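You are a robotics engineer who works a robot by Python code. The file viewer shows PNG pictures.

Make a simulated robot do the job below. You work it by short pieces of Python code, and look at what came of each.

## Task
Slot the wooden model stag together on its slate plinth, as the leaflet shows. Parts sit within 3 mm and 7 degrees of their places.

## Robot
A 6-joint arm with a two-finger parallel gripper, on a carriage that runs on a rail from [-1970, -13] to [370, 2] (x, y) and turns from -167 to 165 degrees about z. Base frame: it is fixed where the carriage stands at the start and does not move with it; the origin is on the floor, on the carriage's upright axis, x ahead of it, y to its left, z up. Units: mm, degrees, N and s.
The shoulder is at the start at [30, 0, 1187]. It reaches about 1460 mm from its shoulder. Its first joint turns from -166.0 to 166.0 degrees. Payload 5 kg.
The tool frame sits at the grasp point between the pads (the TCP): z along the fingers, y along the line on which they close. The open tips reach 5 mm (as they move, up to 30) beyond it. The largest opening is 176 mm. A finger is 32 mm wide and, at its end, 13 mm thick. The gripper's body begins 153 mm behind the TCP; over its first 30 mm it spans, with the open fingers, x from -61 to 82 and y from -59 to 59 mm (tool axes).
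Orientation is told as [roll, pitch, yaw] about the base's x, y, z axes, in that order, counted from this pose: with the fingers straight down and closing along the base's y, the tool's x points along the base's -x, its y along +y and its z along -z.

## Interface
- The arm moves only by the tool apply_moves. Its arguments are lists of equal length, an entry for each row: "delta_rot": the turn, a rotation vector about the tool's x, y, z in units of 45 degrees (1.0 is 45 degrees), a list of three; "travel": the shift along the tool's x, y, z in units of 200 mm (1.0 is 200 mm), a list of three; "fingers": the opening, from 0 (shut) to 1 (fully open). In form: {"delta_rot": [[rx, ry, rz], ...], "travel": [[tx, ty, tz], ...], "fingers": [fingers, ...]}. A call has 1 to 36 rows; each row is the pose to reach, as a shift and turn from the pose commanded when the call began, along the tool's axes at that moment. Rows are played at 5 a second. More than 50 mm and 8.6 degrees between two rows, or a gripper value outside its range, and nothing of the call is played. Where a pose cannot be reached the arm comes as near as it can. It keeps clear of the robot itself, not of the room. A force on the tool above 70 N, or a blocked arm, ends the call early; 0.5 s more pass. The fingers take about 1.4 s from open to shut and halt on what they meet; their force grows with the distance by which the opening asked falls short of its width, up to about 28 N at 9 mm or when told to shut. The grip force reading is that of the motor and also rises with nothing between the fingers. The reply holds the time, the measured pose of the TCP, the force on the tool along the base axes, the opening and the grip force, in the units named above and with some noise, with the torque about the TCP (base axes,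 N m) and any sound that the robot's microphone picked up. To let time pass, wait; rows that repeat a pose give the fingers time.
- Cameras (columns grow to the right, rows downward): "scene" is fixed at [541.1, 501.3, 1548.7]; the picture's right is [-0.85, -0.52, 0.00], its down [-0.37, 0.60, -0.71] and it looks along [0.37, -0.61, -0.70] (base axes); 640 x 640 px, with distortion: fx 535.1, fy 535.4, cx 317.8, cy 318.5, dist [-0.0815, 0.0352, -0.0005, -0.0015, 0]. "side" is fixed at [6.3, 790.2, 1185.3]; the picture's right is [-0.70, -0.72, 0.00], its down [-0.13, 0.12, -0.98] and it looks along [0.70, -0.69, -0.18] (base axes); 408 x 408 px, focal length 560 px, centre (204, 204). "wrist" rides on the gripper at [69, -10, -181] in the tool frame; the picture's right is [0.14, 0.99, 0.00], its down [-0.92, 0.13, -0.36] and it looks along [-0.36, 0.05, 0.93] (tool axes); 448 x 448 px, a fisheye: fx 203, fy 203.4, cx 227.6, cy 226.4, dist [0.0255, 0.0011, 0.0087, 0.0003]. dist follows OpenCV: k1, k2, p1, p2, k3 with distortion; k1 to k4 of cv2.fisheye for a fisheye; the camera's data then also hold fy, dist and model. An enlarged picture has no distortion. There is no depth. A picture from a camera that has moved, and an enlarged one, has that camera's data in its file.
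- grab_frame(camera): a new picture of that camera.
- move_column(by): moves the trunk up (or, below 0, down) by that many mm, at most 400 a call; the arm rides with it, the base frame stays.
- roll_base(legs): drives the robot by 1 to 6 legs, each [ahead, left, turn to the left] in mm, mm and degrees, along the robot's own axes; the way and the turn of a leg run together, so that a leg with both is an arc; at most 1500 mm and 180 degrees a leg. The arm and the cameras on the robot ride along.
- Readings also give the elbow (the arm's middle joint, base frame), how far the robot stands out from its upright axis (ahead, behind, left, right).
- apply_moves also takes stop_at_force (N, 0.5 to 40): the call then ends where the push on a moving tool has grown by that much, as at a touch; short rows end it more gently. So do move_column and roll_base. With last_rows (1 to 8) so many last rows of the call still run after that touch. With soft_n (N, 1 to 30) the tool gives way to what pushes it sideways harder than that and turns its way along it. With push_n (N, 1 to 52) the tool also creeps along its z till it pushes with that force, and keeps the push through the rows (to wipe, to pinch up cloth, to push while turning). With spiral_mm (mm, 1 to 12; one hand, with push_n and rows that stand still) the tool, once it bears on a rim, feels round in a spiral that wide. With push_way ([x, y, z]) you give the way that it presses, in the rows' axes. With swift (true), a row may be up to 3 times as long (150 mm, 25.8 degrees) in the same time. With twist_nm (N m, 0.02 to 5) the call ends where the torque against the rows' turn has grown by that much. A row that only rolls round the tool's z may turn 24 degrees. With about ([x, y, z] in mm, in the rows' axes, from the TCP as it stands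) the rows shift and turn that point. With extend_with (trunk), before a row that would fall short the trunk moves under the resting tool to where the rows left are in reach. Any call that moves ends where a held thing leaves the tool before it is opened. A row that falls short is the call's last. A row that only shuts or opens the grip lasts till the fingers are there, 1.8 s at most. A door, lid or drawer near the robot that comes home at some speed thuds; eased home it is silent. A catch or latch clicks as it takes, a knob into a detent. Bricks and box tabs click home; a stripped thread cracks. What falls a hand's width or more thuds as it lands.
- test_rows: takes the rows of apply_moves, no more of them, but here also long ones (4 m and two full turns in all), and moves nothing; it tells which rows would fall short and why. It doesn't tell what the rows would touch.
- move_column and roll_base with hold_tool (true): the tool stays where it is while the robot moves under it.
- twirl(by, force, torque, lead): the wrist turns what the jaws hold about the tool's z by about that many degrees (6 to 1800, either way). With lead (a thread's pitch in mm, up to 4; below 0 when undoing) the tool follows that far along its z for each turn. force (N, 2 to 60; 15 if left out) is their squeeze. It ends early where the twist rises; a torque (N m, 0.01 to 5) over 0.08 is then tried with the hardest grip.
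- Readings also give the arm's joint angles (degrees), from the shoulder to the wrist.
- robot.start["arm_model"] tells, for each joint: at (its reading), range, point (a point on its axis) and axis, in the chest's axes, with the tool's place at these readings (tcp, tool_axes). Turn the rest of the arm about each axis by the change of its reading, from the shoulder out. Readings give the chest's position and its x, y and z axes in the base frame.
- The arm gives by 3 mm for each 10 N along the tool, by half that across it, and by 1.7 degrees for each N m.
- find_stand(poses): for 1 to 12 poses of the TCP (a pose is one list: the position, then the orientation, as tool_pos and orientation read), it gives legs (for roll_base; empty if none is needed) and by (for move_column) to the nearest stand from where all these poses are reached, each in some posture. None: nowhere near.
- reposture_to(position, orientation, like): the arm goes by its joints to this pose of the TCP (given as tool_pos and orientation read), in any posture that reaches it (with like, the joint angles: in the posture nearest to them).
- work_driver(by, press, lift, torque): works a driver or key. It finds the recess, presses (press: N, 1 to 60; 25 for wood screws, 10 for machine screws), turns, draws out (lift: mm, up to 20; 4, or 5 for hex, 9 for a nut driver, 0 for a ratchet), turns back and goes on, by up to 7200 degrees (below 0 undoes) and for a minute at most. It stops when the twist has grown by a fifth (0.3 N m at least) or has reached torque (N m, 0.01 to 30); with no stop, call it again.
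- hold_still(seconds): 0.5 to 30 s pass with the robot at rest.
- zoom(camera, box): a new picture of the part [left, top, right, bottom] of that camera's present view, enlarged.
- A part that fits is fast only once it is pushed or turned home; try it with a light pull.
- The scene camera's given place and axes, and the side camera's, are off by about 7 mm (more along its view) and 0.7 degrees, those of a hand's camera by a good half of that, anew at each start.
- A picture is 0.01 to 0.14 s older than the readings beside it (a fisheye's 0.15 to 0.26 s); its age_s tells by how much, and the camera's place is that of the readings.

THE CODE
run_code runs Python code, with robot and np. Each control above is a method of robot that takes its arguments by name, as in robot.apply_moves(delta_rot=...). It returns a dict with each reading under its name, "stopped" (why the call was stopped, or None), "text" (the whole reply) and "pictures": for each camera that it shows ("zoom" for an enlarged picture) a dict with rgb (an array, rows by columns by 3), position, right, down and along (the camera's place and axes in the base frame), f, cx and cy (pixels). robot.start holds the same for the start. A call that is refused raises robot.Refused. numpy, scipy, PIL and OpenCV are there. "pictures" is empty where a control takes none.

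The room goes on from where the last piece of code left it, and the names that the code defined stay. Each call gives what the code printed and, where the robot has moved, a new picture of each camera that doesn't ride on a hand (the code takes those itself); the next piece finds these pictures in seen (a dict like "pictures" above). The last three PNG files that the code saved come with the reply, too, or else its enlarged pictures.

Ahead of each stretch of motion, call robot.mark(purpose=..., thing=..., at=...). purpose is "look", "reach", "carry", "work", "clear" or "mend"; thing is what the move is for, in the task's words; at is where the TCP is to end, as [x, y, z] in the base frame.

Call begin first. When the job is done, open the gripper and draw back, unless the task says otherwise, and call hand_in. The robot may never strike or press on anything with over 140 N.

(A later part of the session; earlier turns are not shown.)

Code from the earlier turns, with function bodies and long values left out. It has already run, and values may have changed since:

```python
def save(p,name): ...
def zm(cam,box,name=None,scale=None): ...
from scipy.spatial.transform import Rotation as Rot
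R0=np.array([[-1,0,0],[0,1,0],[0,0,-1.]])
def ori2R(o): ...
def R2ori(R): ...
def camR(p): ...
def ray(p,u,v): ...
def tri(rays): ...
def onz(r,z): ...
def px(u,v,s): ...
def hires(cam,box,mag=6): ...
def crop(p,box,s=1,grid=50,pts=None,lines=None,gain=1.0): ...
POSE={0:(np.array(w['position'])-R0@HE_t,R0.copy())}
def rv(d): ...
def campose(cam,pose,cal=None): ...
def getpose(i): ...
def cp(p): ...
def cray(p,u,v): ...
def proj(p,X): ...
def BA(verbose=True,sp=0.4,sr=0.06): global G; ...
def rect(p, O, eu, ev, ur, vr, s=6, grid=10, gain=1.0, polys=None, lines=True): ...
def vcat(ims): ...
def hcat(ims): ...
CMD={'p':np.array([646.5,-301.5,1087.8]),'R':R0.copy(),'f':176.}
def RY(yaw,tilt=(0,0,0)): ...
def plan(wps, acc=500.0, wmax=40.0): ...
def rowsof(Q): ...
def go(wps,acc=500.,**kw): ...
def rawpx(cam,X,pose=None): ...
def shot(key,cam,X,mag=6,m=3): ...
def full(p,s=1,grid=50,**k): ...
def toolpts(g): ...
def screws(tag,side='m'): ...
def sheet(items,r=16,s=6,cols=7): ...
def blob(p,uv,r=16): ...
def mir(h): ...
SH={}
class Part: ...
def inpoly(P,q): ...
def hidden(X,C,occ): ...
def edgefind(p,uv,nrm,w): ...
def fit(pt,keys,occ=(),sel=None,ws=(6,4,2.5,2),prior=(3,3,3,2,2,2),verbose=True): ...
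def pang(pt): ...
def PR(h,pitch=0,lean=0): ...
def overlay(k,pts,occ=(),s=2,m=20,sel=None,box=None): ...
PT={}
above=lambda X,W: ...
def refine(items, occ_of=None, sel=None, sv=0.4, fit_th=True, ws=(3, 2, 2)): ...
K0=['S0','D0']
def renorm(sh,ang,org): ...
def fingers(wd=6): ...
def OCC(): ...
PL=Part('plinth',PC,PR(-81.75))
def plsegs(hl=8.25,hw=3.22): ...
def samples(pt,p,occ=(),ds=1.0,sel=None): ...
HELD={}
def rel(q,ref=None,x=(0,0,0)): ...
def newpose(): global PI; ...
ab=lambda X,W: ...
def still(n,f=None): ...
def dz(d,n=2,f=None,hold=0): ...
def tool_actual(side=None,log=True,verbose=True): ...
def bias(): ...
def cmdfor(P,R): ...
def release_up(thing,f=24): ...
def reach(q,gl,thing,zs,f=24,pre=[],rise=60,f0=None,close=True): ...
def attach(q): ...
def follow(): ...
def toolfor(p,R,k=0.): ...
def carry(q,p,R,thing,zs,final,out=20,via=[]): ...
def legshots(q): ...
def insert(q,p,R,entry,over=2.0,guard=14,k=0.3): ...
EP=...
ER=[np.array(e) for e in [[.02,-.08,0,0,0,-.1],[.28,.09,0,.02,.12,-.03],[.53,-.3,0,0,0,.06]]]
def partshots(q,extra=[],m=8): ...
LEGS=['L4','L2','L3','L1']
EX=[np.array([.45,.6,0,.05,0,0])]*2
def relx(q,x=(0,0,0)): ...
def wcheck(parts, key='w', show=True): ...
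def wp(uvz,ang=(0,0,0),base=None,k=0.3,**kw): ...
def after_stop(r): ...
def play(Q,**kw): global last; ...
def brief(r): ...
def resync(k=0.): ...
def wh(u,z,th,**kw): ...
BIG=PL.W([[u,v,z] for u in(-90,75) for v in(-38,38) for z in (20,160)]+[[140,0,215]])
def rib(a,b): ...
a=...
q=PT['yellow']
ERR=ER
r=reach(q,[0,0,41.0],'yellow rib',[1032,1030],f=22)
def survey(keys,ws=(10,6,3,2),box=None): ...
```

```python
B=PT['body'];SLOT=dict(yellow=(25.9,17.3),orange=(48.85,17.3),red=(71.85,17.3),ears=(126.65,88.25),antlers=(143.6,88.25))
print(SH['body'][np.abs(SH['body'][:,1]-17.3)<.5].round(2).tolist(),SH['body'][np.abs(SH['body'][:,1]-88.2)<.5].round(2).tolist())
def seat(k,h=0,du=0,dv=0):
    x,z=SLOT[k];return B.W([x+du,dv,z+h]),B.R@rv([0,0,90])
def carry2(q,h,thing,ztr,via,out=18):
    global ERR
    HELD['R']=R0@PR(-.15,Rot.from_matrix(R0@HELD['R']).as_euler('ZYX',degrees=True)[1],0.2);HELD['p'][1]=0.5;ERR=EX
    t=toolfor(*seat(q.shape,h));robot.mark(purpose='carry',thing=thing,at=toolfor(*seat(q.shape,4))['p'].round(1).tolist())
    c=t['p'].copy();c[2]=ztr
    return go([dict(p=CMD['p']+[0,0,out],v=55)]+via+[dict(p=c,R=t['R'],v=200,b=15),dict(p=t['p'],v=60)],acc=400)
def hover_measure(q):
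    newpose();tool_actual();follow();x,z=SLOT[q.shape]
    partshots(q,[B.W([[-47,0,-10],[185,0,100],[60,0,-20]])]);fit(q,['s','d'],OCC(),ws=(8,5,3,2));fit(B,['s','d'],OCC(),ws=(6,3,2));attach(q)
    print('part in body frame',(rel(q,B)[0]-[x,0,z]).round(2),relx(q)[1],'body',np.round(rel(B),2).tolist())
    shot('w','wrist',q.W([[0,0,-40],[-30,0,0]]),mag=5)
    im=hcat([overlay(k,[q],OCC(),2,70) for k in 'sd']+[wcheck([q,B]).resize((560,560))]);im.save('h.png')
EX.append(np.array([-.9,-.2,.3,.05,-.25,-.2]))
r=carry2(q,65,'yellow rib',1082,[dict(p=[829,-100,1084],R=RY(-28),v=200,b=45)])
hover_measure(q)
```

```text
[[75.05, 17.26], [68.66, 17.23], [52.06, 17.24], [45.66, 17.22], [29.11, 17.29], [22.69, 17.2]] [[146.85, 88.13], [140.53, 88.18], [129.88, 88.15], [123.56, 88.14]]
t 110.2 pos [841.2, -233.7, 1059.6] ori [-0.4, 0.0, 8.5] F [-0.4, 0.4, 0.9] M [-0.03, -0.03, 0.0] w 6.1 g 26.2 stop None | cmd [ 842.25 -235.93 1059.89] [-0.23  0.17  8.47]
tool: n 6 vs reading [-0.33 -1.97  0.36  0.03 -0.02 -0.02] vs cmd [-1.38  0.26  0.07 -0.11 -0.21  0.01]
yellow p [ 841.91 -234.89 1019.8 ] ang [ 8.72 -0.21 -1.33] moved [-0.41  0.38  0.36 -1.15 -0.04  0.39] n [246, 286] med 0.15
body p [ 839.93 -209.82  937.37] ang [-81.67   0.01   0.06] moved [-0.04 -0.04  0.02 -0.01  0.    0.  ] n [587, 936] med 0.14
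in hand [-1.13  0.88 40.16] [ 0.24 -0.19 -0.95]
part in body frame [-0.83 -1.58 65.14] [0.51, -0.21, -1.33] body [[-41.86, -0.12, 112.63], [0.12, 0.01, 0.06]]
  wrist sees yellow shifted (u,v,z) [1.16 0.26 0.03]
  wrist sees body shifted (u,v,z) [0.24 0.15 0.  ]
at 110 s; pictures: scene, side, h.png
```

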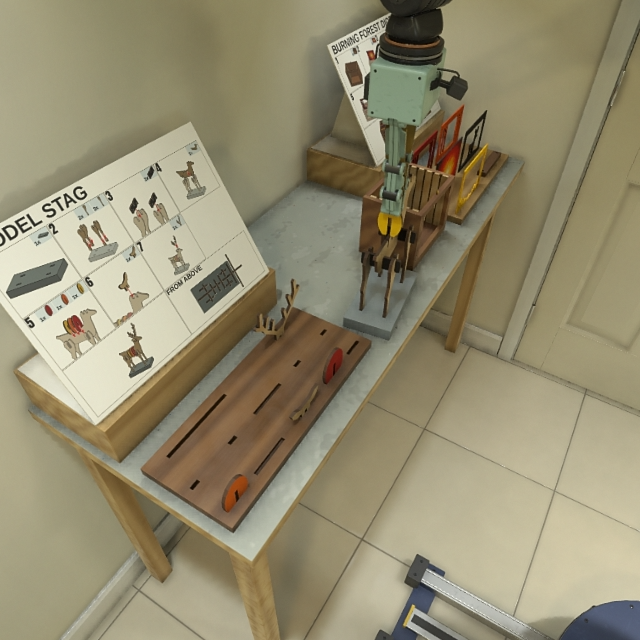

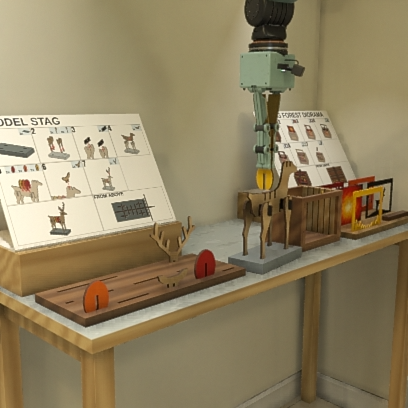

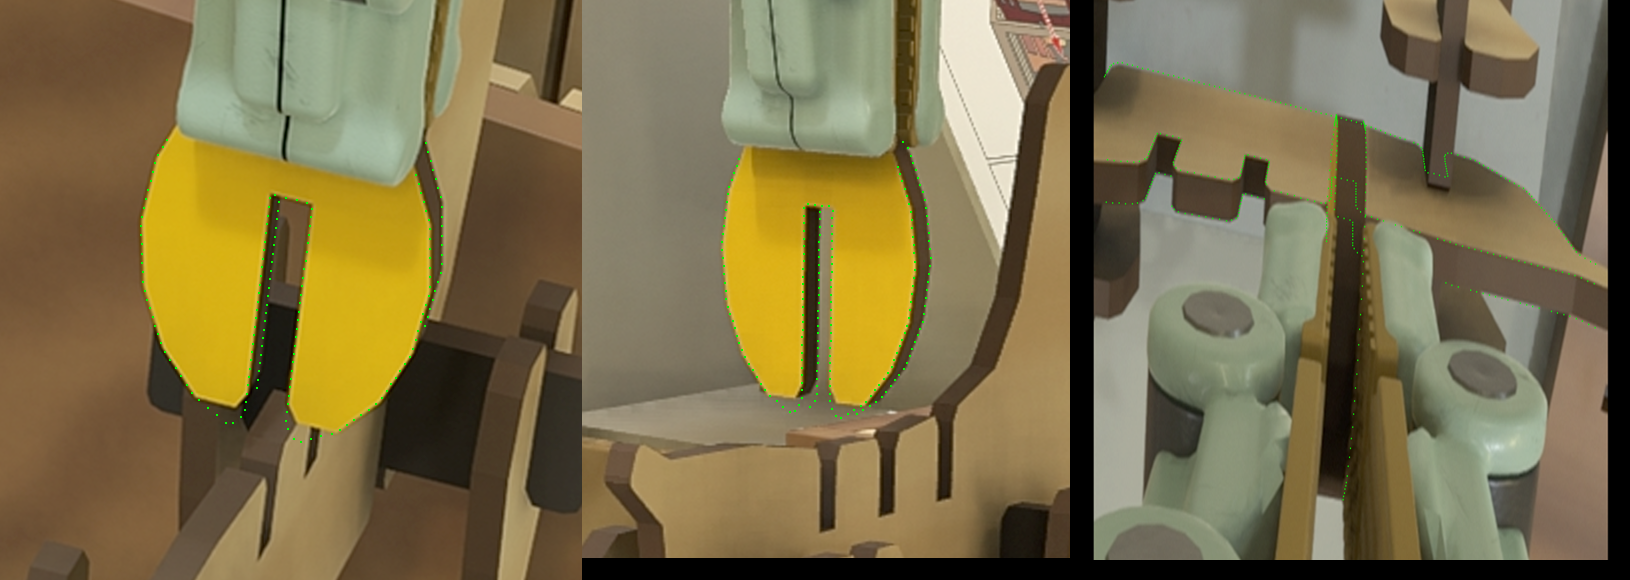

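```python
def rib(a,b):
    h=[(a*np.cos(t),-10+b*np.sin(t)) for t in np.radians([80,60,40,20,0,-20,-40,-60])];zb=h[-1][1]
    return np.array(mir(h+[(4.8,zb),(3.2,zb+3),(3.2,0)]))
SH['yellow']=rib(22,33);SH['orange']=rib(26,36);SH['red']=rib(30,39)
fit(q,['s','d'],OCC());attach(q);print((rel(q,B)[0]-[25.9,0,17.3]).round(2));wcheck([q,B])
def ws_(k,h,du=0,dv=0,kk=.5,**kw): return dict(toolfor(*seat(k,h,du,dv),kk),**kw)
def after(q):
    newpose();tool_actual(log=False);follow();x,z=SLOT[q.shape]
    partshots(q,[B.W([[-47,0,-10],[185,0,100],[60,0,-20]])]);fit(B,['s','d'],OCC(),ws=(10,6,3,2),verbose=False);fit(q,['s','d'],OCC(),ws=(8,5,3,2))
    print('part in body frame',(rel(q,B)[0]-[x,0,z]).round(2),relx(q)[1],'body',np.round(rel(B),2).tolist())
    hcat([overlay(k,[q],OCC(),2,90) for k in 'sd']).save('h.png')
    if last['stopped']:resync()
hend=36.9+28.7-HELD['p'][2]-17.3;print('end height',hend)
r=go([ws_('yellow',58.5,-.3,v=16,b=1),ws_('yellow',50,-.3,v=12),ws_('yellow',22,-.3,v=24),ws_('yellow',12,-.3,v=11),ws_('yellow',hend,0,v=14)],acc=80,stop_at_force=5)
after(q)
```

```text
yellow p [ 841.93 -234.93 1019.74] ang [ 8.71 -0.22 -1.34] moved [ 0.01 -0.04 -0.06 -0.02 -0.01 -0.01] n [250, 283] med 0.15
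in hand [-1.14  0.84 40.21] [ 0.23 -0.2  -0.97]
[-0.79 -1.57 65.08]
  wrist sees yellow shifted (u,v,z) [1.14 0.23 0.03]
  wrist sees body shifted (u,v,z) [0.24 0.15 0.  ]
end height 8.085423739645332
t 114.4 pos [844.0, -235.8, 1002.7] ori [1.1, 0.1, 8.4] F [0.3, -0.4, 0.6] M [0.02, -0.02, 0.02] w 6.1 g 26.2 stop None | cmd [ 843.64 -237.19 1002.79] [1.04 0.29 8.09]
tool: n 8 vs reading [ 0.03 -1.32 -0.26  0.03 -0.   -0.01] vs cmd [ 0.4   0.08 -0.35  0.12 -0.18  0.29]
yellow p [ 844.67 -235.27  962.77] ang [ 8.66  0.02 -0.11] moved [-0.18  0.11  0.53 -0.28  0.14  0.04] n [111, 62] med 0.11
part in body frame [-0.21  0.13  8.02] [0.45, 0.02, -0.11] body [[-41.71, 1.02, 112.72], [-0.43, 0.02, 0.06]]
at 114 s; pictures: scene, side, h.png
```

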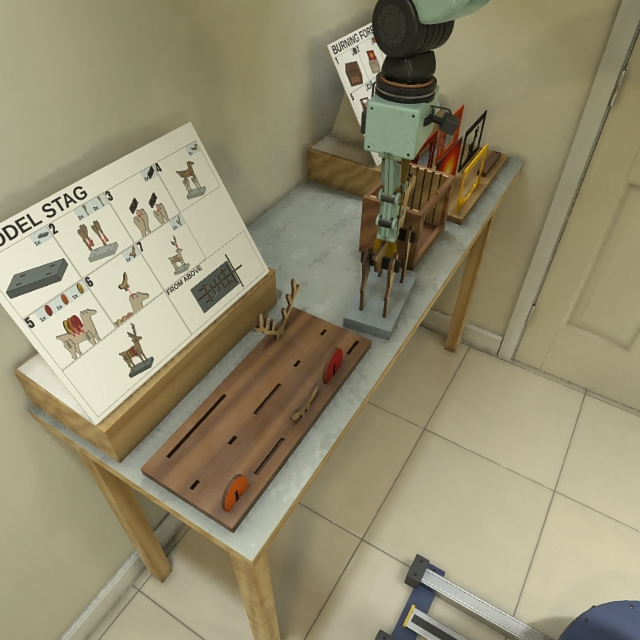

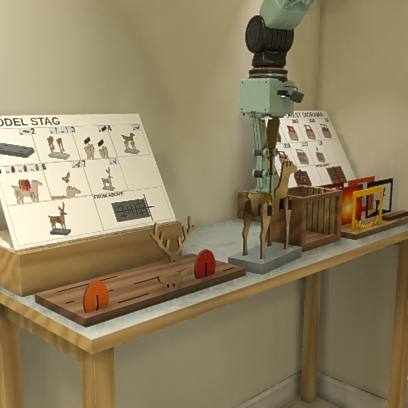

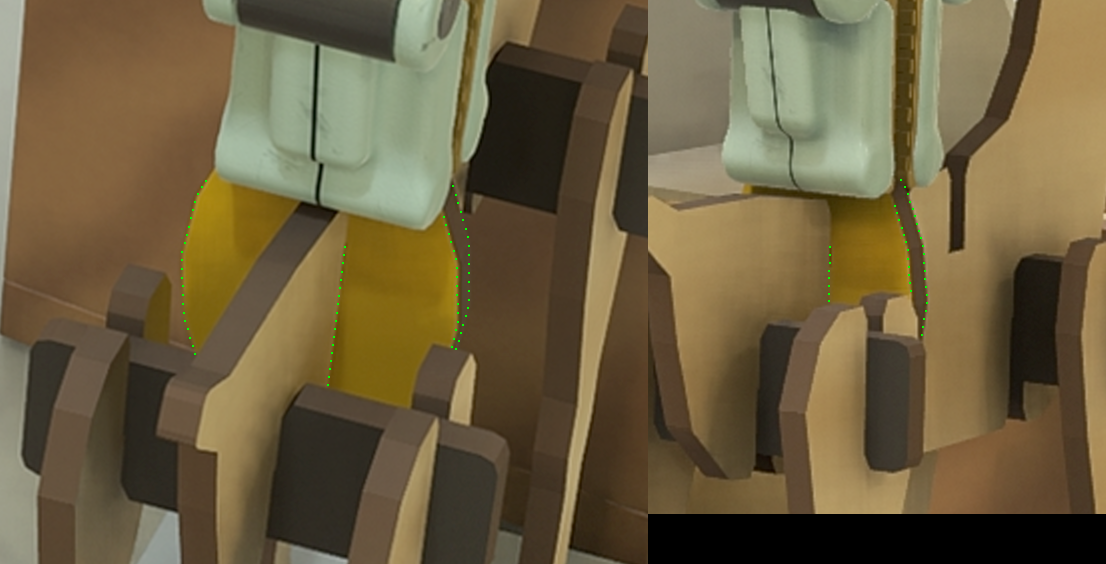

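```python
EX.append(np.array([.4,.08,-.35,.12,-.18,.29]))
def seated(q):
    newpose();x,z=SLOT[q.shape];partshots(q,[B.W([[-47,0,-10],[185,0,100],[60,0,-20]])]);fit(B,['s','d'],OCC(),ws=(10,6,3,2),verbose=False)
    q.p,q.R=seat(q.shape);fit(q,['s','d'],OCC(),ws=(8,5,3,2))
    print('part in body frame',(rel(q,B)[0]-[x,0,z]).round(2),relx(q)[1],'body',np.round(rel(B),2).tolist())
    hcat([overlay(k,[q],OCC(),2,90) for k in 'sd']).save('g.png')
release_up('yellow rib',13);seated(q)
```

```text
t 114.9 pos [843.9, -235.8, 1003.0] ori [1.1, 0.1, 8.4] F [0.4, 0.2, 0.6] M [0.02, -0.01, 0.0] w 12.6 g 0.0 stop None | cmd [ 843.64 -237.19 1002.79] [1.04 0.29 8.09]
    {'mean force': [-0.21, 0.31, 0.13]}
yellow p [ 844.1  -235.21  954.68] ang [ 7.67 -0.04 -0.2 ] moved [ 0.03  0.22  0.01 -0.21  0.06 -0.1 ] n [73, 52] med 0.06
part in body frame [-0.22  0.03  0.01] [-0.54, -0.04, -0.2] body [[-41.83, 0.57, 112.63], [-0.43, 0.01, 0.1]]
at 115 s; pictures: scene, side, g.png
```

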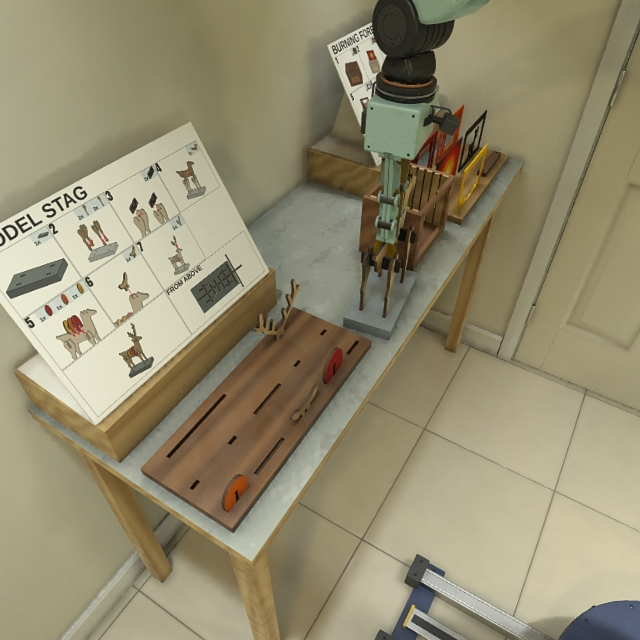

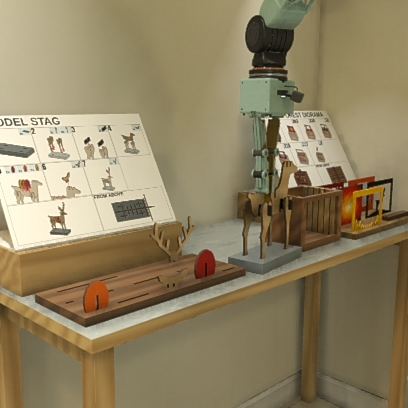

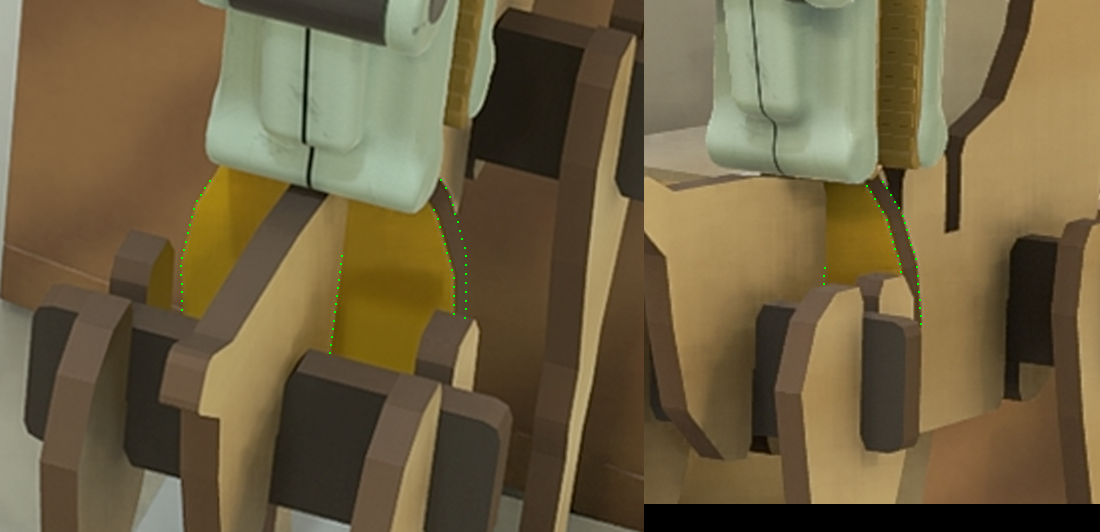

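```python
q=PT['orange'];ERR=ER
r=reach(q,[0,0,44.3],'orange rib',[1038,965],f=22,pre=[dict(p=[836,-100,1038],R=RY(-22),f=18,b=40)])
newpose();tool_actual();partshots(q);fit(q,['s','d'],OCC(),above,prior=(3,3,3,1,1,1));attach(q)
assert 5<r['gripper_width']<7 and abs(HELD['p'][0])<3
r=carry2(q,65,'orange rib',1088,[dict(p=[827.5,250,985],R=RY(-80),v=160,b=50),dict(p=[835,-70,1088],R=RY(-15),v=220,b=60)])
hover_measure(q)
```

```text
t 119.8 pos [824.9, 254.9, 889.7] ori [-0.1, 0.1, -89.7] F [-0.1, 0.0, -0.1] M [0.01, -0.02, -0.01] w 5.9 g 26.4 stop None | cmd [826.6  253.71 889.17] [ -0.01   0.09 -89.61]
tool: n 8 vs reading [ 0.95 -0.27 -0.14 -0.02  0.01  0.04] vs cmd [-0.75  0.93  0.39 -0.01  0.09 -0.05]
orange p [825.53 253.67 845.26] ang [-89.61  -0.09   0.67] moved [ 0.14 -1.57  0.22  0.67 -0.12  0.03] n [109, 210] med 0.1
in hand [-1.03 -0.24 44.3 ] [ 0.05 -0.16  0.77]
t 124.3 pos [848.0, -259.5, 1064.1] ori [-0.2, 0.3, 8.1] F [0.4, 0.0, 1.0] M [0.05, 0.0, -0.02] w 5.9 g 26.4 stop None | cmd [ 846.31 -258.59 1063.78] [-0.22  0.17  7.89]
tool: n 7 vs reading [-0.73  0.56 -0.8  -0.03 -0.03  0.01] vs cmd [ 0.96 -0.35 -0.48 -0.03  0.1   0.23]
orange p [ 848.08 -259.56 1018.85] ang [8.18 0.37 0.6 ] moved [-0.09 -1.05 -0.15  0.63  0.26  0.22] n [281, 313] med 0.16
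body p [ 840.76 -209.73  937.38] ang [-82.19   0.01   0.05] moved [-0.01  0.14  0.   -0.05 -0.    0.04] n [505, 828] med 0.13
in hand [-0.93 -0.55 44.45] [0.07 0.09 0.83]
part in body frame [ 1.49  0.55 64.18] [-0.03, 0.37, 0.6] body [[-41.83, 0.71, 112.64], [-0.4, 0.01, 0.05]]
  wrist sees orange shifted (u,v,z) [-0.72  0.31  0.01]
  wrist sees body shifted (u,v,z) [-0.26  0.17  0.  ]
at 124 s; pictures: scene, side, h.png
```

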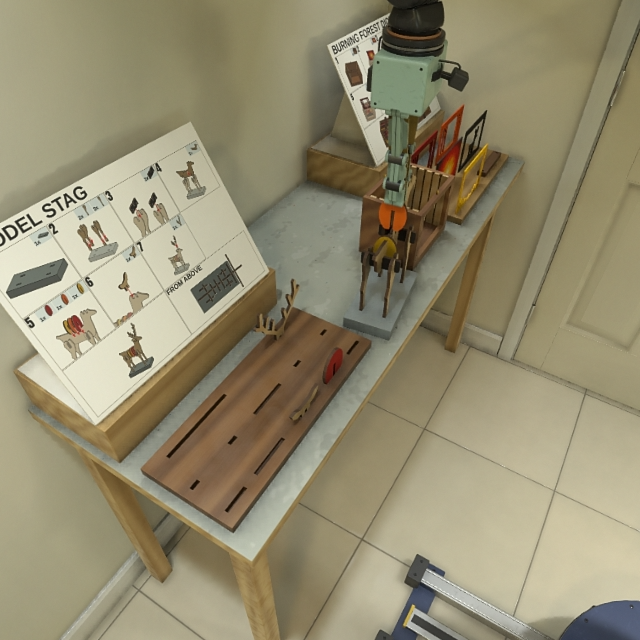

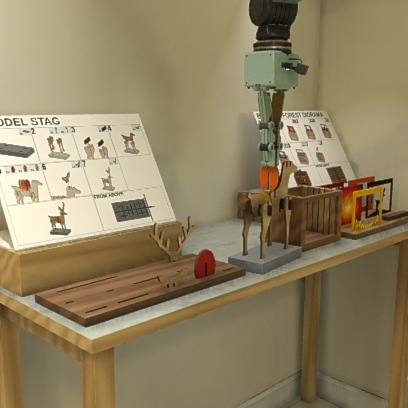

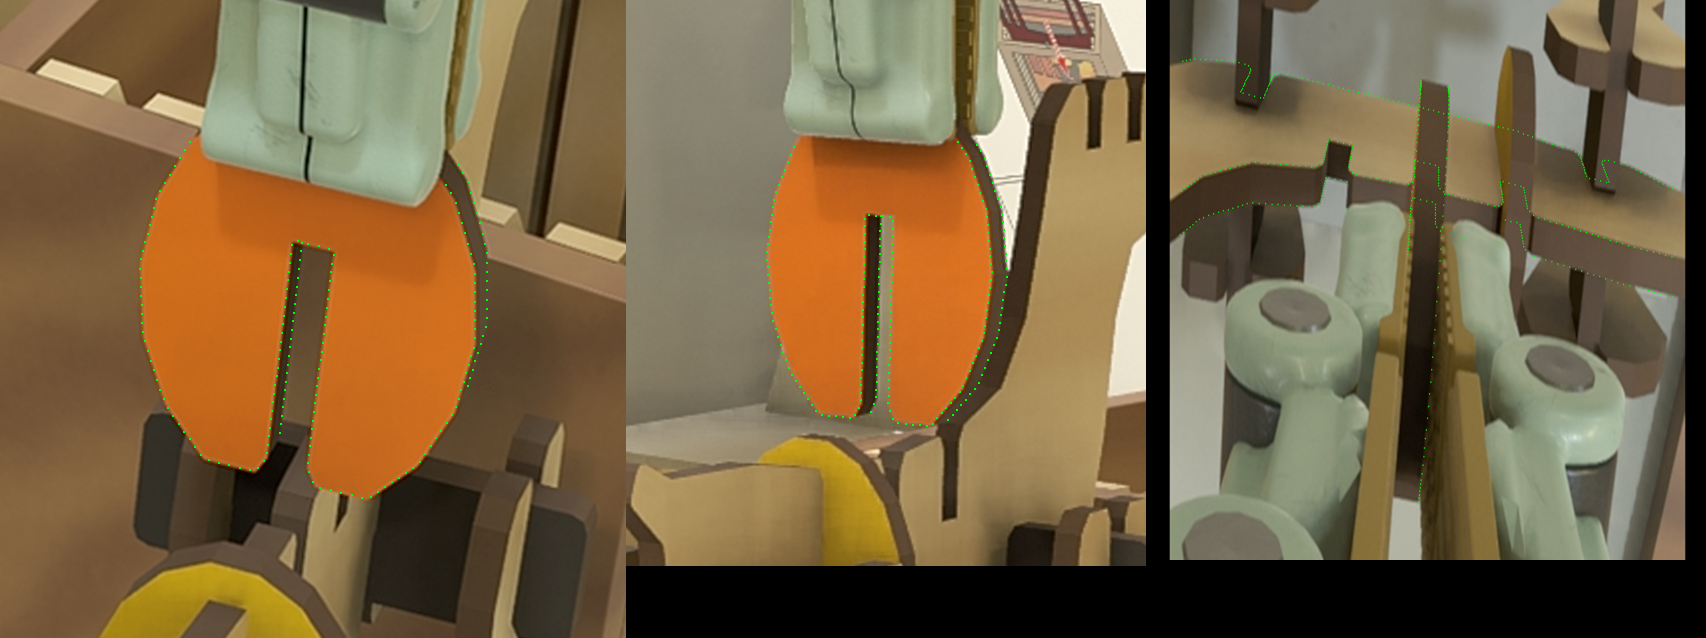

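```python
ES=[np.array([.35,1.0,-.2,.08,-.17,.1]),np.array([.35,1.1,-.2,.08,-.17,.1])]
def wrist_inhand(q):
    # take the part's place across the pads from the wrist camera, and move the tool's estimate to suit
    c=Part(q.shape,q.p,q.R);fit(c,['w'],[o for o in OCC() if o is not q],prior=[1,5,1e-3,1e-3,1e-3,1e-3],verbose=False,ws=(8,5,3,2))
    P,R=POSE[PI];d=(c.p-q.p)@R[:,1];POSE[PI]=(P-d*R[:,1],R);ERR[-1][:3]-=d*R[:,1];attach(q)
wrist_inhand(q);print(ERR[-1].round(2));wcheck([q,B])
def ws_(k,h,du=0,dv=0,kk=.2,ang=(0,0,0),**kw):
    p,R=seat(k,h,du,dv);Rt=R@PR(*ang)@HELD['R'].T;P=p-Rt@HELD['p'];b=np.mean(ES,0)*(1-kk)+kk*ERR[-1];return dict(p=P-b[:3],R=rv(-b[3:])@Rt,**kw)
hend=36.2+28.7-HELD['p'][2]-17.3;print('end height',hend)
r=go([ws_('orange',60,v=14,b=1),ws_('orange',52,v=11),ws_('orange',22,v=24),ws_('orange',12,v=11),ws_('orange',hend,0,-.3,v=14)],acc=80,stop_at_force=5)
after(q)
```

```text
in hand [-0.93  0.17 44.45] [0.07 0.09 0.83]
[ 1.06 -1.06 -0.47 -0.03  0.1   0.23]
  wrist sees orange shifted (u,v,z) [ 0.   0.3 -0. ]
  wrist sees body shifted (u,v,z) [0.46 0.16 0.  ]
end height 3.1455295674723693
t 128.8 pos [846.4, -259.0, 1003.1] ori [-0.7, 0.1, 7.9] F [-0.3, 0.0, -0.8] M [-0.05, 0.0, -0.02] w 5.9 g 26.4 stop None | cmd [ 845.5  -258.48 1002.52] [-0.86 -0.02  7.62]
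tool: n 8 vs reading [-0.34  0.38 -0.29 -0.   -0.02  0.  ] vs cmd [ 0.57 -0.14  0.29  0.14  0.12  0.28]
orange p [ 846.57 -257.59  958.71] ang [ 8.09  0.17 -0.24] moved [-0.23  1.33  0.35 -0.37 -0.    0.12] n [118, 124] med 0.14
part in body frame [-0.21  0.04  4.  ] [-0.12, 0.17, -0.24] body [[-42.28, -0.98, 112.7], [0.68, 0.03, 0.07]]
at 129 s; pictures: scene, side, h.png
```

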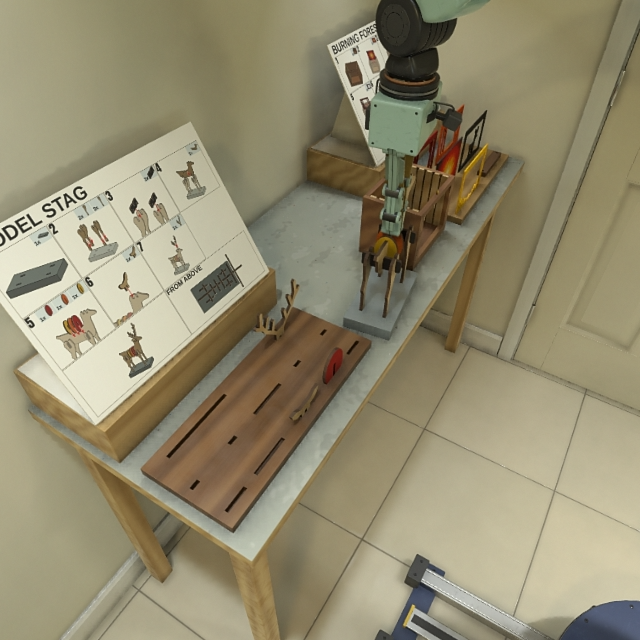

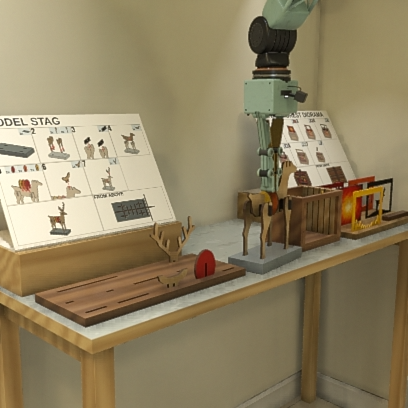

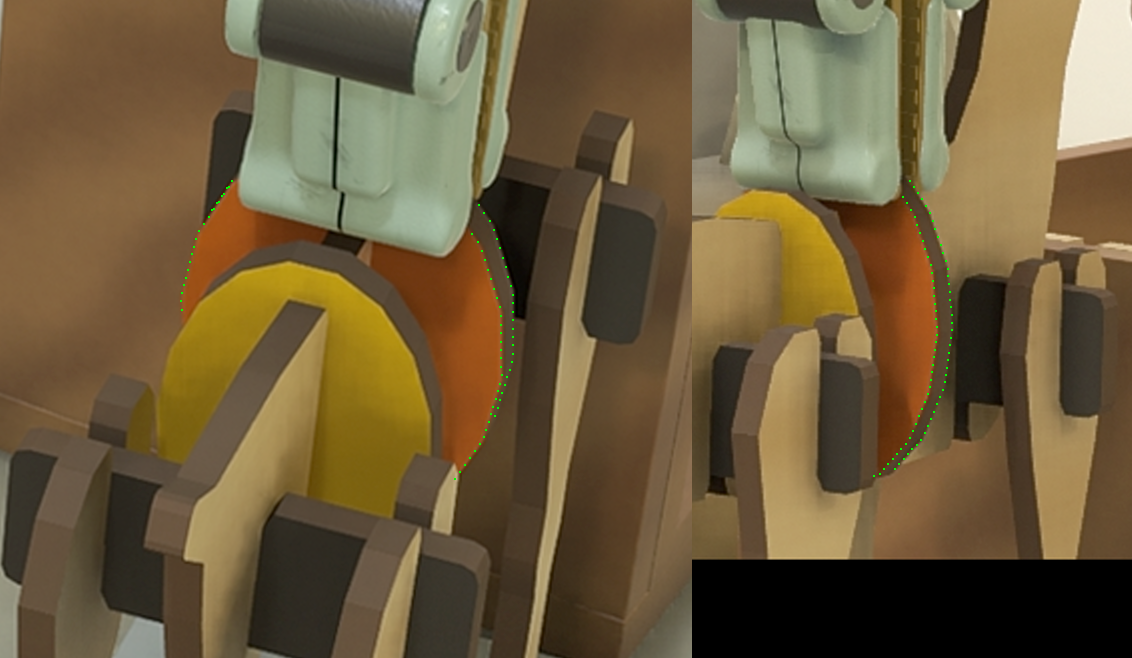

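```python
ES.append(np.array([.3,1.15,.4,.14,.12,.28]))
release_up('orange rib',12.5);seated(q)
assert abs(rel(q,B)[0][2]-17.3)<1
q=PT['red'];ERR=ER
r=reach(q,[0,0,47.4],'red rib',[1038,1005],f=22,pre=[dict(p=[834,-110,1040],R=RY(-50),f=18,b=30)])
newpose();tool_actual();partshots(q);fit(q,['s','d'],OCC(),above,prior=(3,3,3,1,1,1));attach(q)
survey(['body','yellow','orange']).save('a.png')
```

```text
t 129.5 pos [845.9, -259.1, 1003.3] ori [-0.7, 0.2, 7.4] F [0.4, -0.3, -0.4] M [0.03, -0.03, 0.0] w 11.6 g 0.1 stop None | cmd [ 845.5  -258.48 1002.52] [-0.86 -0.02  7.62]
    {'mean force': [0.05, -0.16, 0.21]}
orange p [ 846.82 -258.04  954.5 ] ang [7.63 0.08 0.02] moved [-0.02 -0.23 -0.18 -0.01  0.12 -0.89] n [115, 130] med 0.09
part in body frame [ 0.23 -0.02 -0.18] [-0.58, 0.08, 0.02] body [[-42.25, -0.43, 112.67], [0.31, 0.03, 0.05]]
t 134.6 pos [828.4, -21.1, 894.7] ori [0.1, -0.1, -89.5] F [-0.8, 0.6, 1.1] M [0.04, -0.02, -0.02] w 6.0 g 27.1 stop None | cmd [828.42 -23.41 894.71] [  0.06  -0.08 -89.61]
tool: n 8 vs reading [-0.22 -0.13  0.04 -0.02 -0.01  0.03] vs cmd [-0.24  2.18  0.02 -0.04 -0.05  0.14]
red p [827.88 -23.89 847.93] ang [-89.41  -0.15   0.27] moved [ 0.54 -0.95  0.42  0.21 -0.02  0.24] n [170, 238] med 0.12
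in hand [-2.55 -0.41 46.81] [ 0.06 -0.03  0.15]
body [[-41.97, -0.38, 112.62], [0.26, 0.01, 0.04]]
yellow [[-16.05, -0.23, 129.68], [-0.35, -0.06, 0.61]]
orange [[7.11, -0.17, 129.74], [-0.57, -0.01, 0.11]]
at 135 s; pictures: scene, side, g.png, a.png
```

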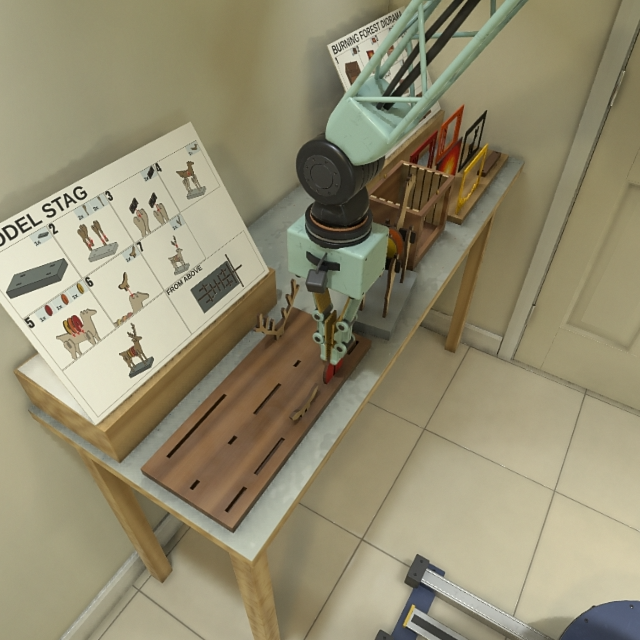

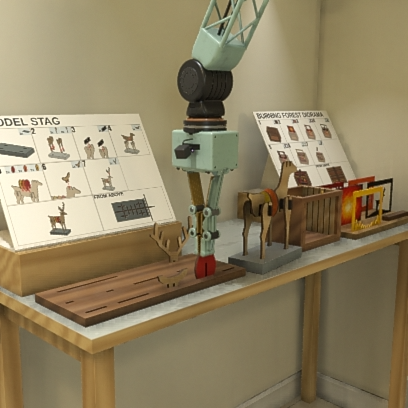

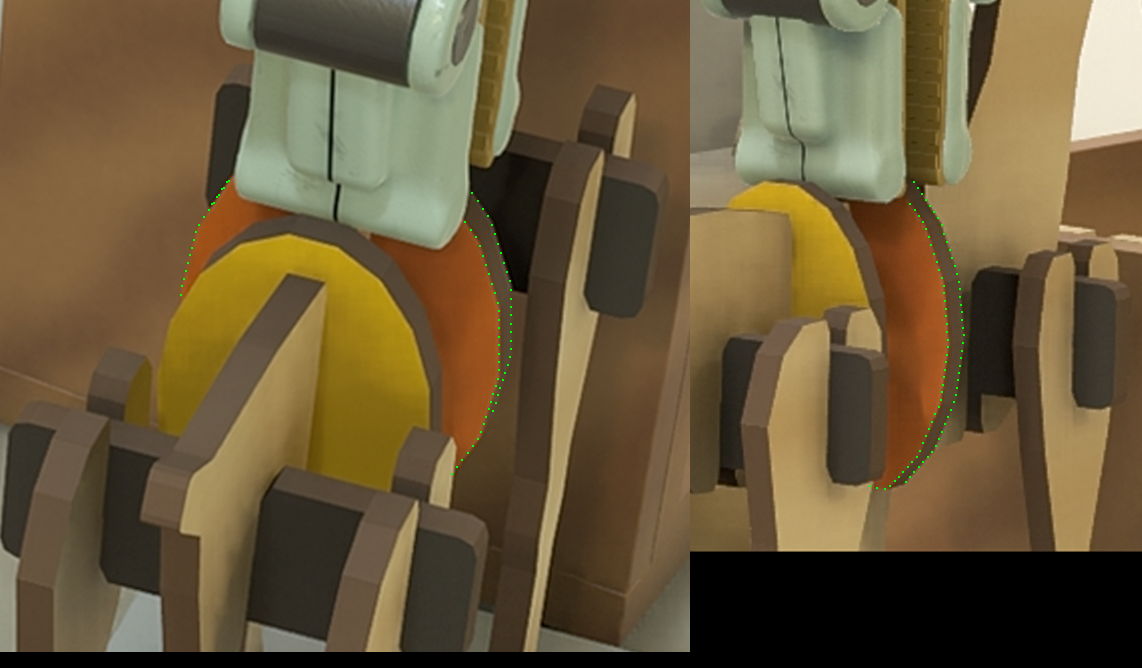

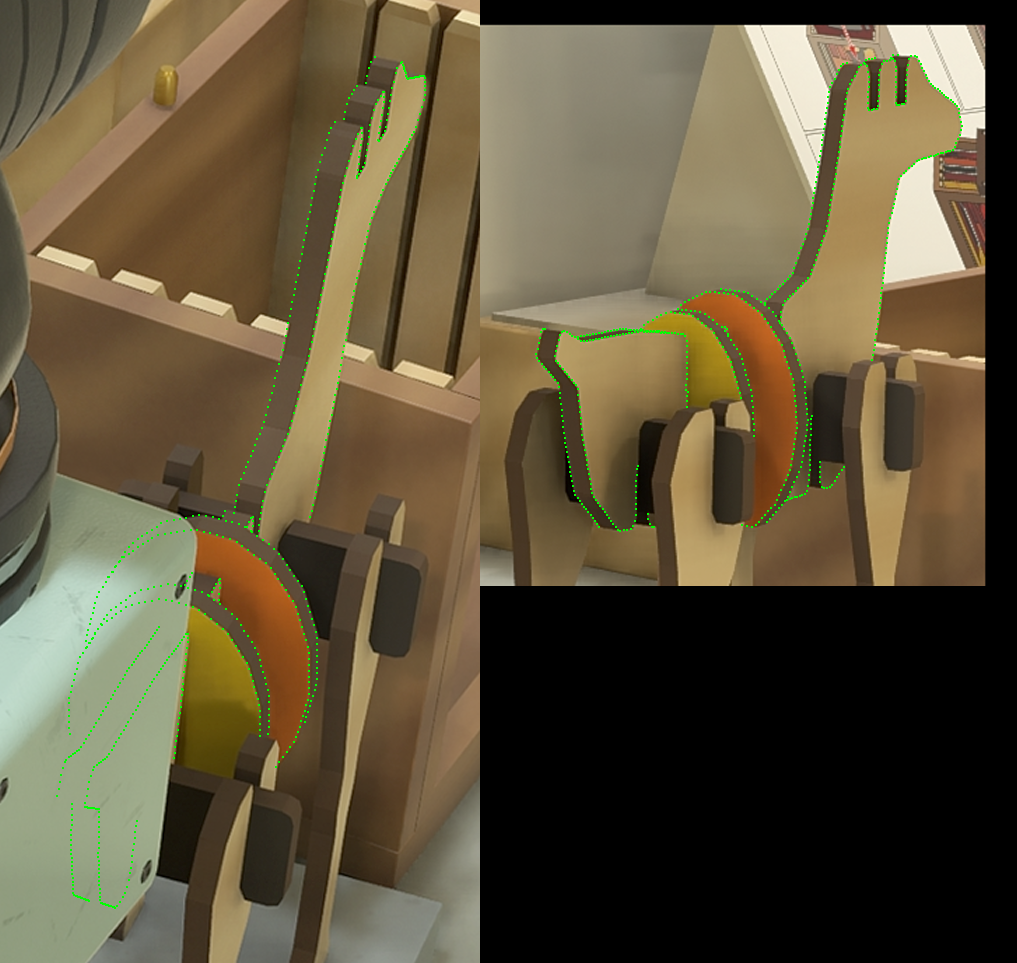

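```python
def carry2(q,h,thing,ztr,via,out=18):
    global ERR
    a=Rot.from_matrix(R0@HELD['R']).as_euler('ZYX',degrees=True);HELD['R']=R0@PR(a[0],a[1],a[2]*.8);HELD['p'][1]=0;ERR=EX
    t=ws_(q.shape,h,kk=0);robot.mark(purpose='carry',thing=thing,at=ws_(q.shape,4,kk=0)['p'].round(1).tolist())
    c=t['p'].copy();c[2]=ztr
    return go([dict(p=CMD['p']+[0,0,out],v=55)]+via+[dict(p=c,R=t['R'],v=200,b=15),dict(p=t['p'],v=60)],acc=400)
r=carry2(q,69,'red rib',1093,[dict(p=[829,-45,1093],R=RY(-35),v=200,b=60)])
hover_measure(q);wrist_inhand(q);print(ERR[-1].round(2))
```

```text
t 138.6 pos [846.6, -281.3, 1070.3] ori [-0.1, 0.1, 8.3] F [0.1, -0.5, 0.3] M [-0.06, -0.01, -0.02] w 6.0 g 26.0 stop None | cmd [ 847.32 -282.21 1070.45] [-0.2   0.08  8.25]
tool: n 8 vs reading [-0.74 -0.12  0.81  0.02 -0.04 -0.01] vs cmd [-1.45  0.79  0.66  0.12 -0.    0.04]
red p [ 848.17 -280.83 1024.37] ang [ 8.17  0.17 -0.35] moved [-0.13  0.32  0.07 -0.39  0.15 -0.18] n [345, 354] med 0.15
body p [ 839.67 -209.74  937.39] ang [-81.51   0.02   0.05] moved [-0.01  0.01  0.03  0.01  0.01  0.01] n [412, 624] med 0.13
in hand [-2.42  0.32 46.74] [-0.12  0.12 -0.26]
part in body frame [-0.31 -2.   69.7 ] [-0.04, 0.17, -0.35] body [[-41.98, -0.37, 112.65], [0.28, 0.02, 0.05]]
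  wrist sees red shifted (u,v,z) [0.68 0.21 0.  ]
  wrist sees body shifted (u,v,z) [ 0.18 -0.42 -0.  ]
in hand [-2.42 -0.36 46.74] [-0.12  0.12 -0.26]
[-1.55  1.47  0.66  0.12 -0.    0.04]
at 139 s; pictures: scene, side, h.png
```

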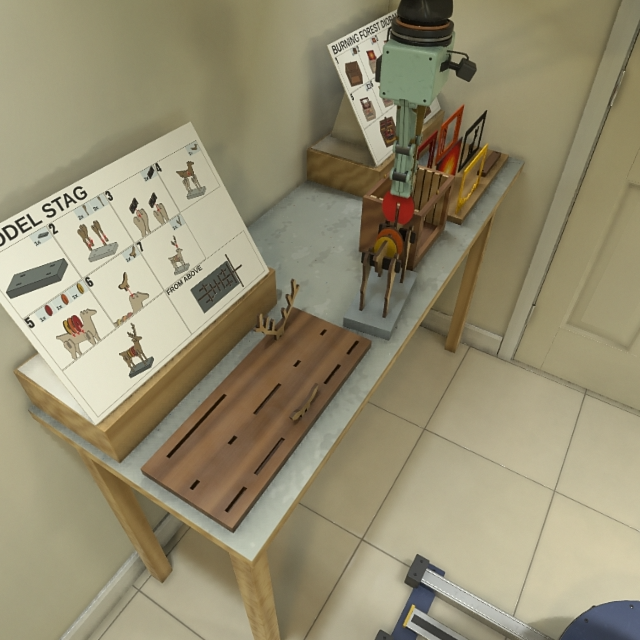

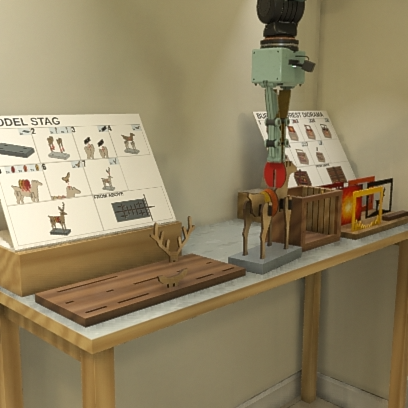

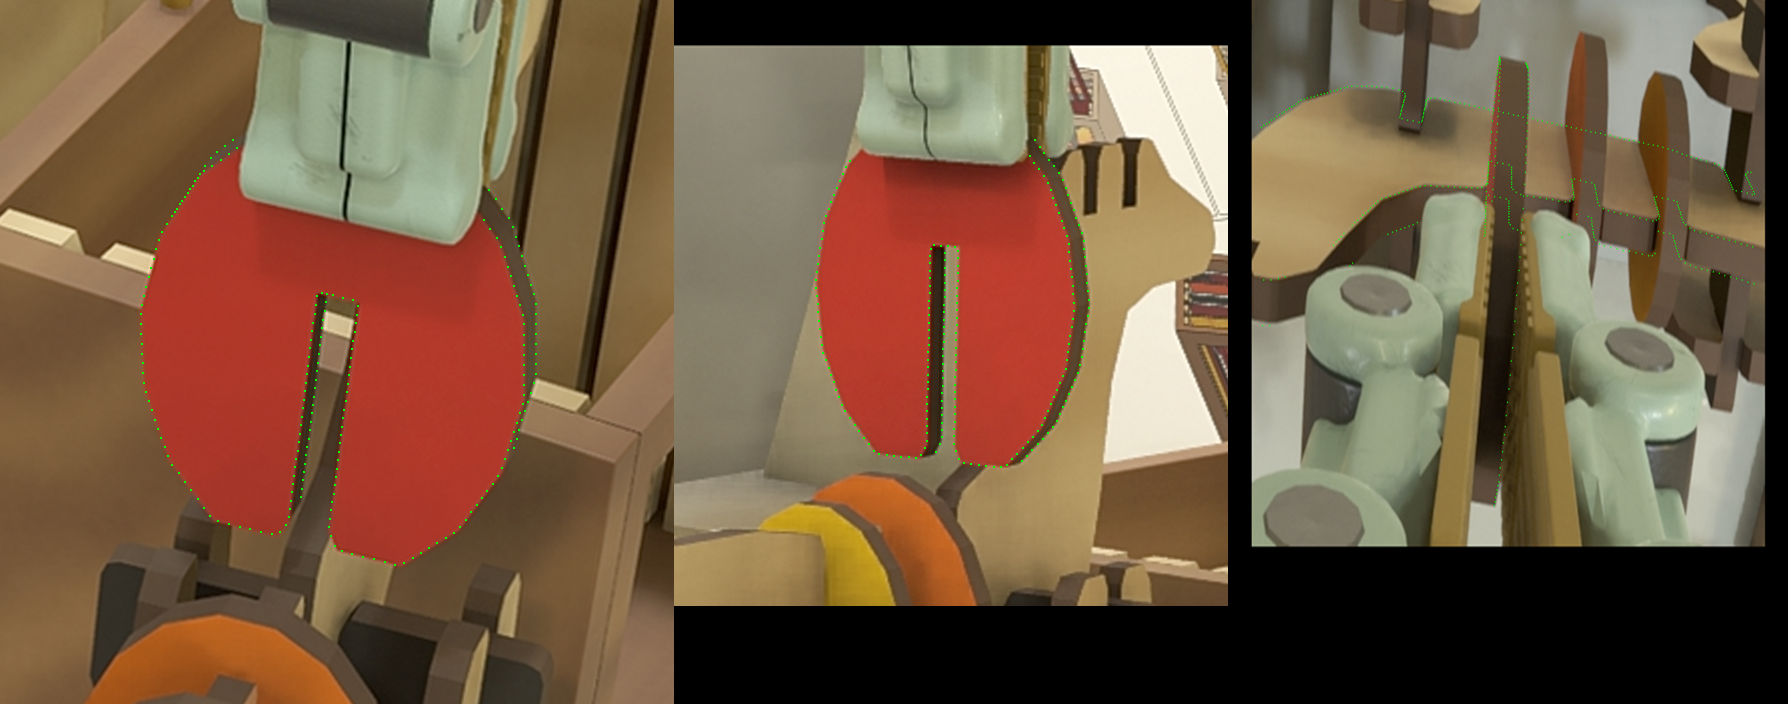

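```python
hend=42.3+28.7-HELD['p'][2]-17.3;print('end height',hend)
r=go([ws_('red',64.5,v=12,b=1),ws_('red',56,v=11),ws_('red',23,v=24),ws_('red',13,v=11),ws_('red',hend,v=14)],acc=80,stop_at_force=5)
after(q)
```

```text
end height 6.961797357220231
t 143.2 pos [849.2, -280.4, 1005.7] ori [0.2, -0.2, 8.2] F [0.0, -0.5, -0.6] M [0.01, 0.04, -0.01] w 6.0 g 26.2 stop None | cmd [ 847.75 -282.22 1008.23] [ 0.19 -0.1   8.48]
tool: n 6 vs reading [-1.14 -0.82  1.75  0.05 -0.05  0.  ] vs cmd [ 0.31  1.01 -0.77  0.08 -0.15 -0.27]
red p [ 850.71 -280.67  960.82] ang [ 8.46 -0.1  -0.13] moved [ 0.07  0.33  0.09 -0.11  0.04  0.38] n [153, 145] med 0.16
part in body frame [-0.21  0.2   6.19] [0.25, -0.1, -0.13] body [[-41.85, 0.19, 112.59], [0.06, 0.0, 0.11]]
at 143 s; pictures: scene, side, h.png
```

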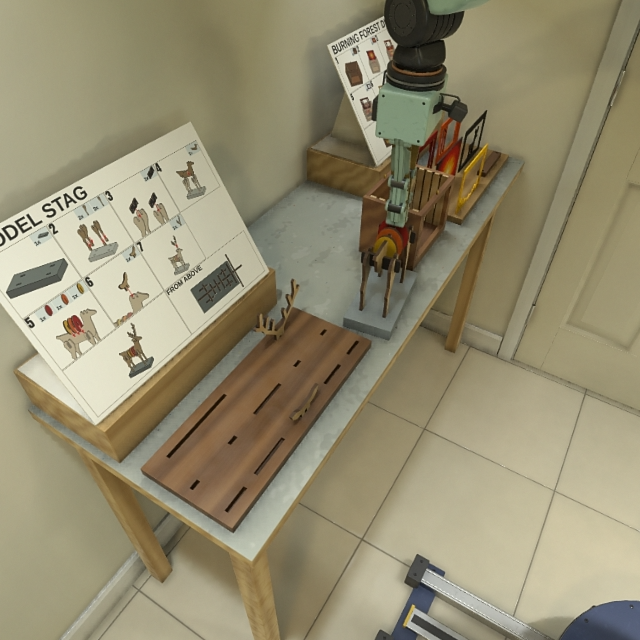

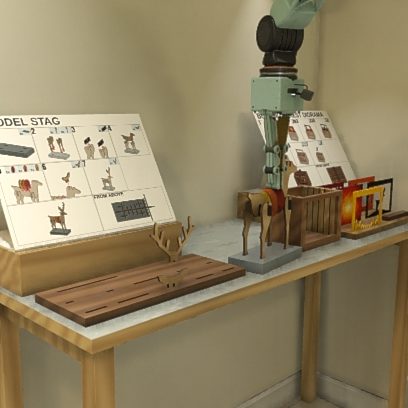

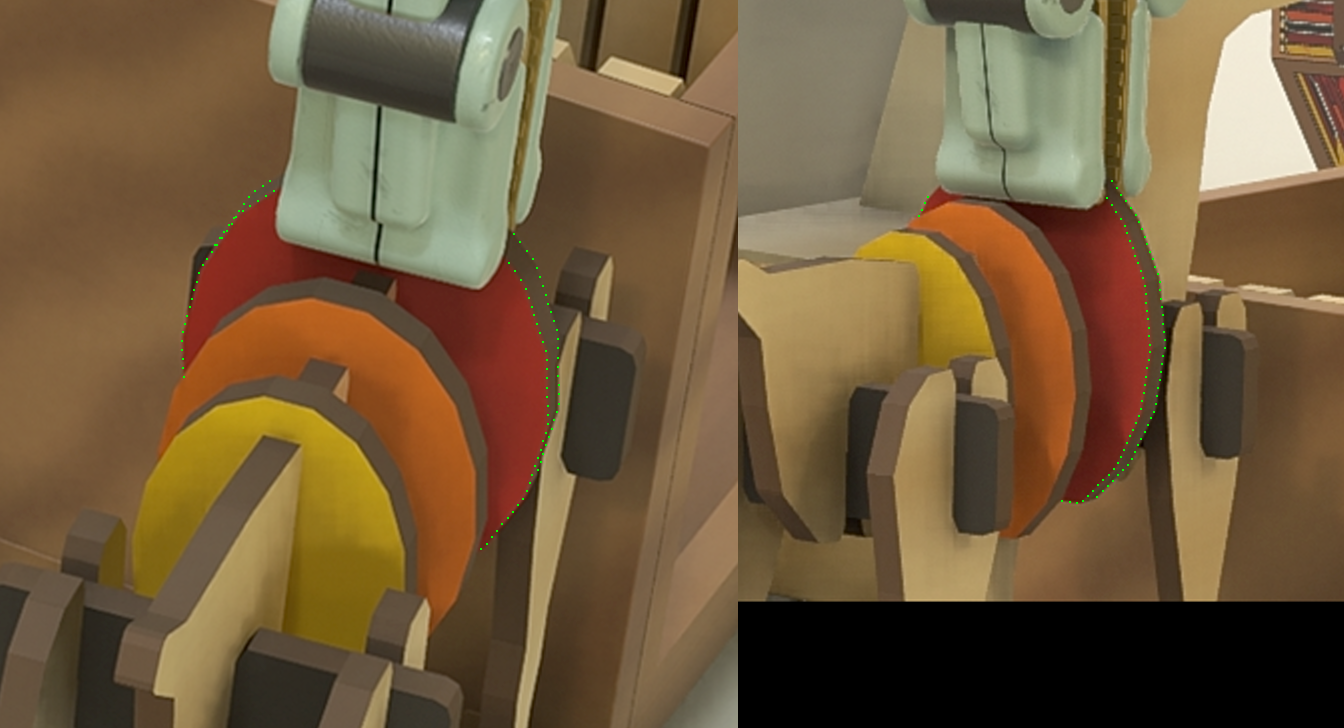

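```python
ES.append(np.array([.35,1.35,-.7,.08,-.15,-.27]))
release_up('red rib',12.3);seated(q)
assert abs(rel(q,B)[0][2]-17.3)<1
q=PT['ears'];ER+= [np.array([0,1.,0,0,0,0])]*3;ERR=ER
r=reach(q,[23.5,0,34.0],'ears',[1042,965],f=22,pre=[dict(p=[834,-100,1042],R=RY(-38),f=18,b=40)])
newpose();tool_actual();partshots(q);fit(q,['s','d'],OCC(),above,prior=(3,3,3,1,1,1));attach(q)
hcat([overlay(k,[q],OCC(),2.2,90,above) for k in 'sd']).save('b.png')
survey(['body','yellow','orange','red']).save('a.png')
```

```text
t 144.1 pos [849.1, -280.4, 1005.7] ori [0.2, -0.2, 8.2] F [-0.3, 0.4, 0.4] M [-0.01, -0.04, 0.05] w 12.0 g 0.1 stop None | cmd [ 847.75 -282.22 1008.23] [ 0.19 -0.1   8.48]
    {'mean force': [0.11, 0.11, 0.82]}
red p [ 850.11 -280.65  954.53] ang [ 8.67  0.29 -0.02] moved [-0.13  0.26 -0.1  -0.03  0.3   0.38] n [151, 156] med 0.12
part in body frame [-0.26 -0.13 -0.1 ] [0.46, 0.29, -0.02] body [[-41.9, -0.13, 112.6], [0.08, 0.01, 0.02]]
t 149.0 pos [828.2, 47.2, 858.4] ori [-0.1, 0.0, -89.6] F [0.8, -0.8, -0.5] M [0.02, -0.02, -0.02] w 6.2 g 26.4 stop None | cmd [828.15  45.09 857.59] [ -0.08  -0.02 -89.64]
tool: n 8 vs reading [-0.04 -0.6  -0.08 -0.05 -0.02 -0.06] vs cmd [ 0.01  1.51  0.73 -0.03 -0.   -0.01]
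ears p [827.56  68.9  823.82] ang [-89.53  -0.12  -0.66] moved [ 0.17 -0.64  0.11 -0.58 -0.06  0.13] n [170, 180] med 0.09
in hand [22.34 -0.41 34.49] [ 0.13 -0.07 -0.58]
body [[-41.91, -0.15, 112.6], [0.06, 0.01, 0.03]]
yellow [[-15.77, 0.06, 129.71], [-0.51, 0.02, 0.03]]
orange [[7.22, -0.13, 129.77], [-1.15, -0.04, -0.17]]
red [[29.83, -0.19, 129.71], [0.27, 0.03, -0.06]]
at 149 s; pictures: scene, side, g.png, b.png, a.png
```

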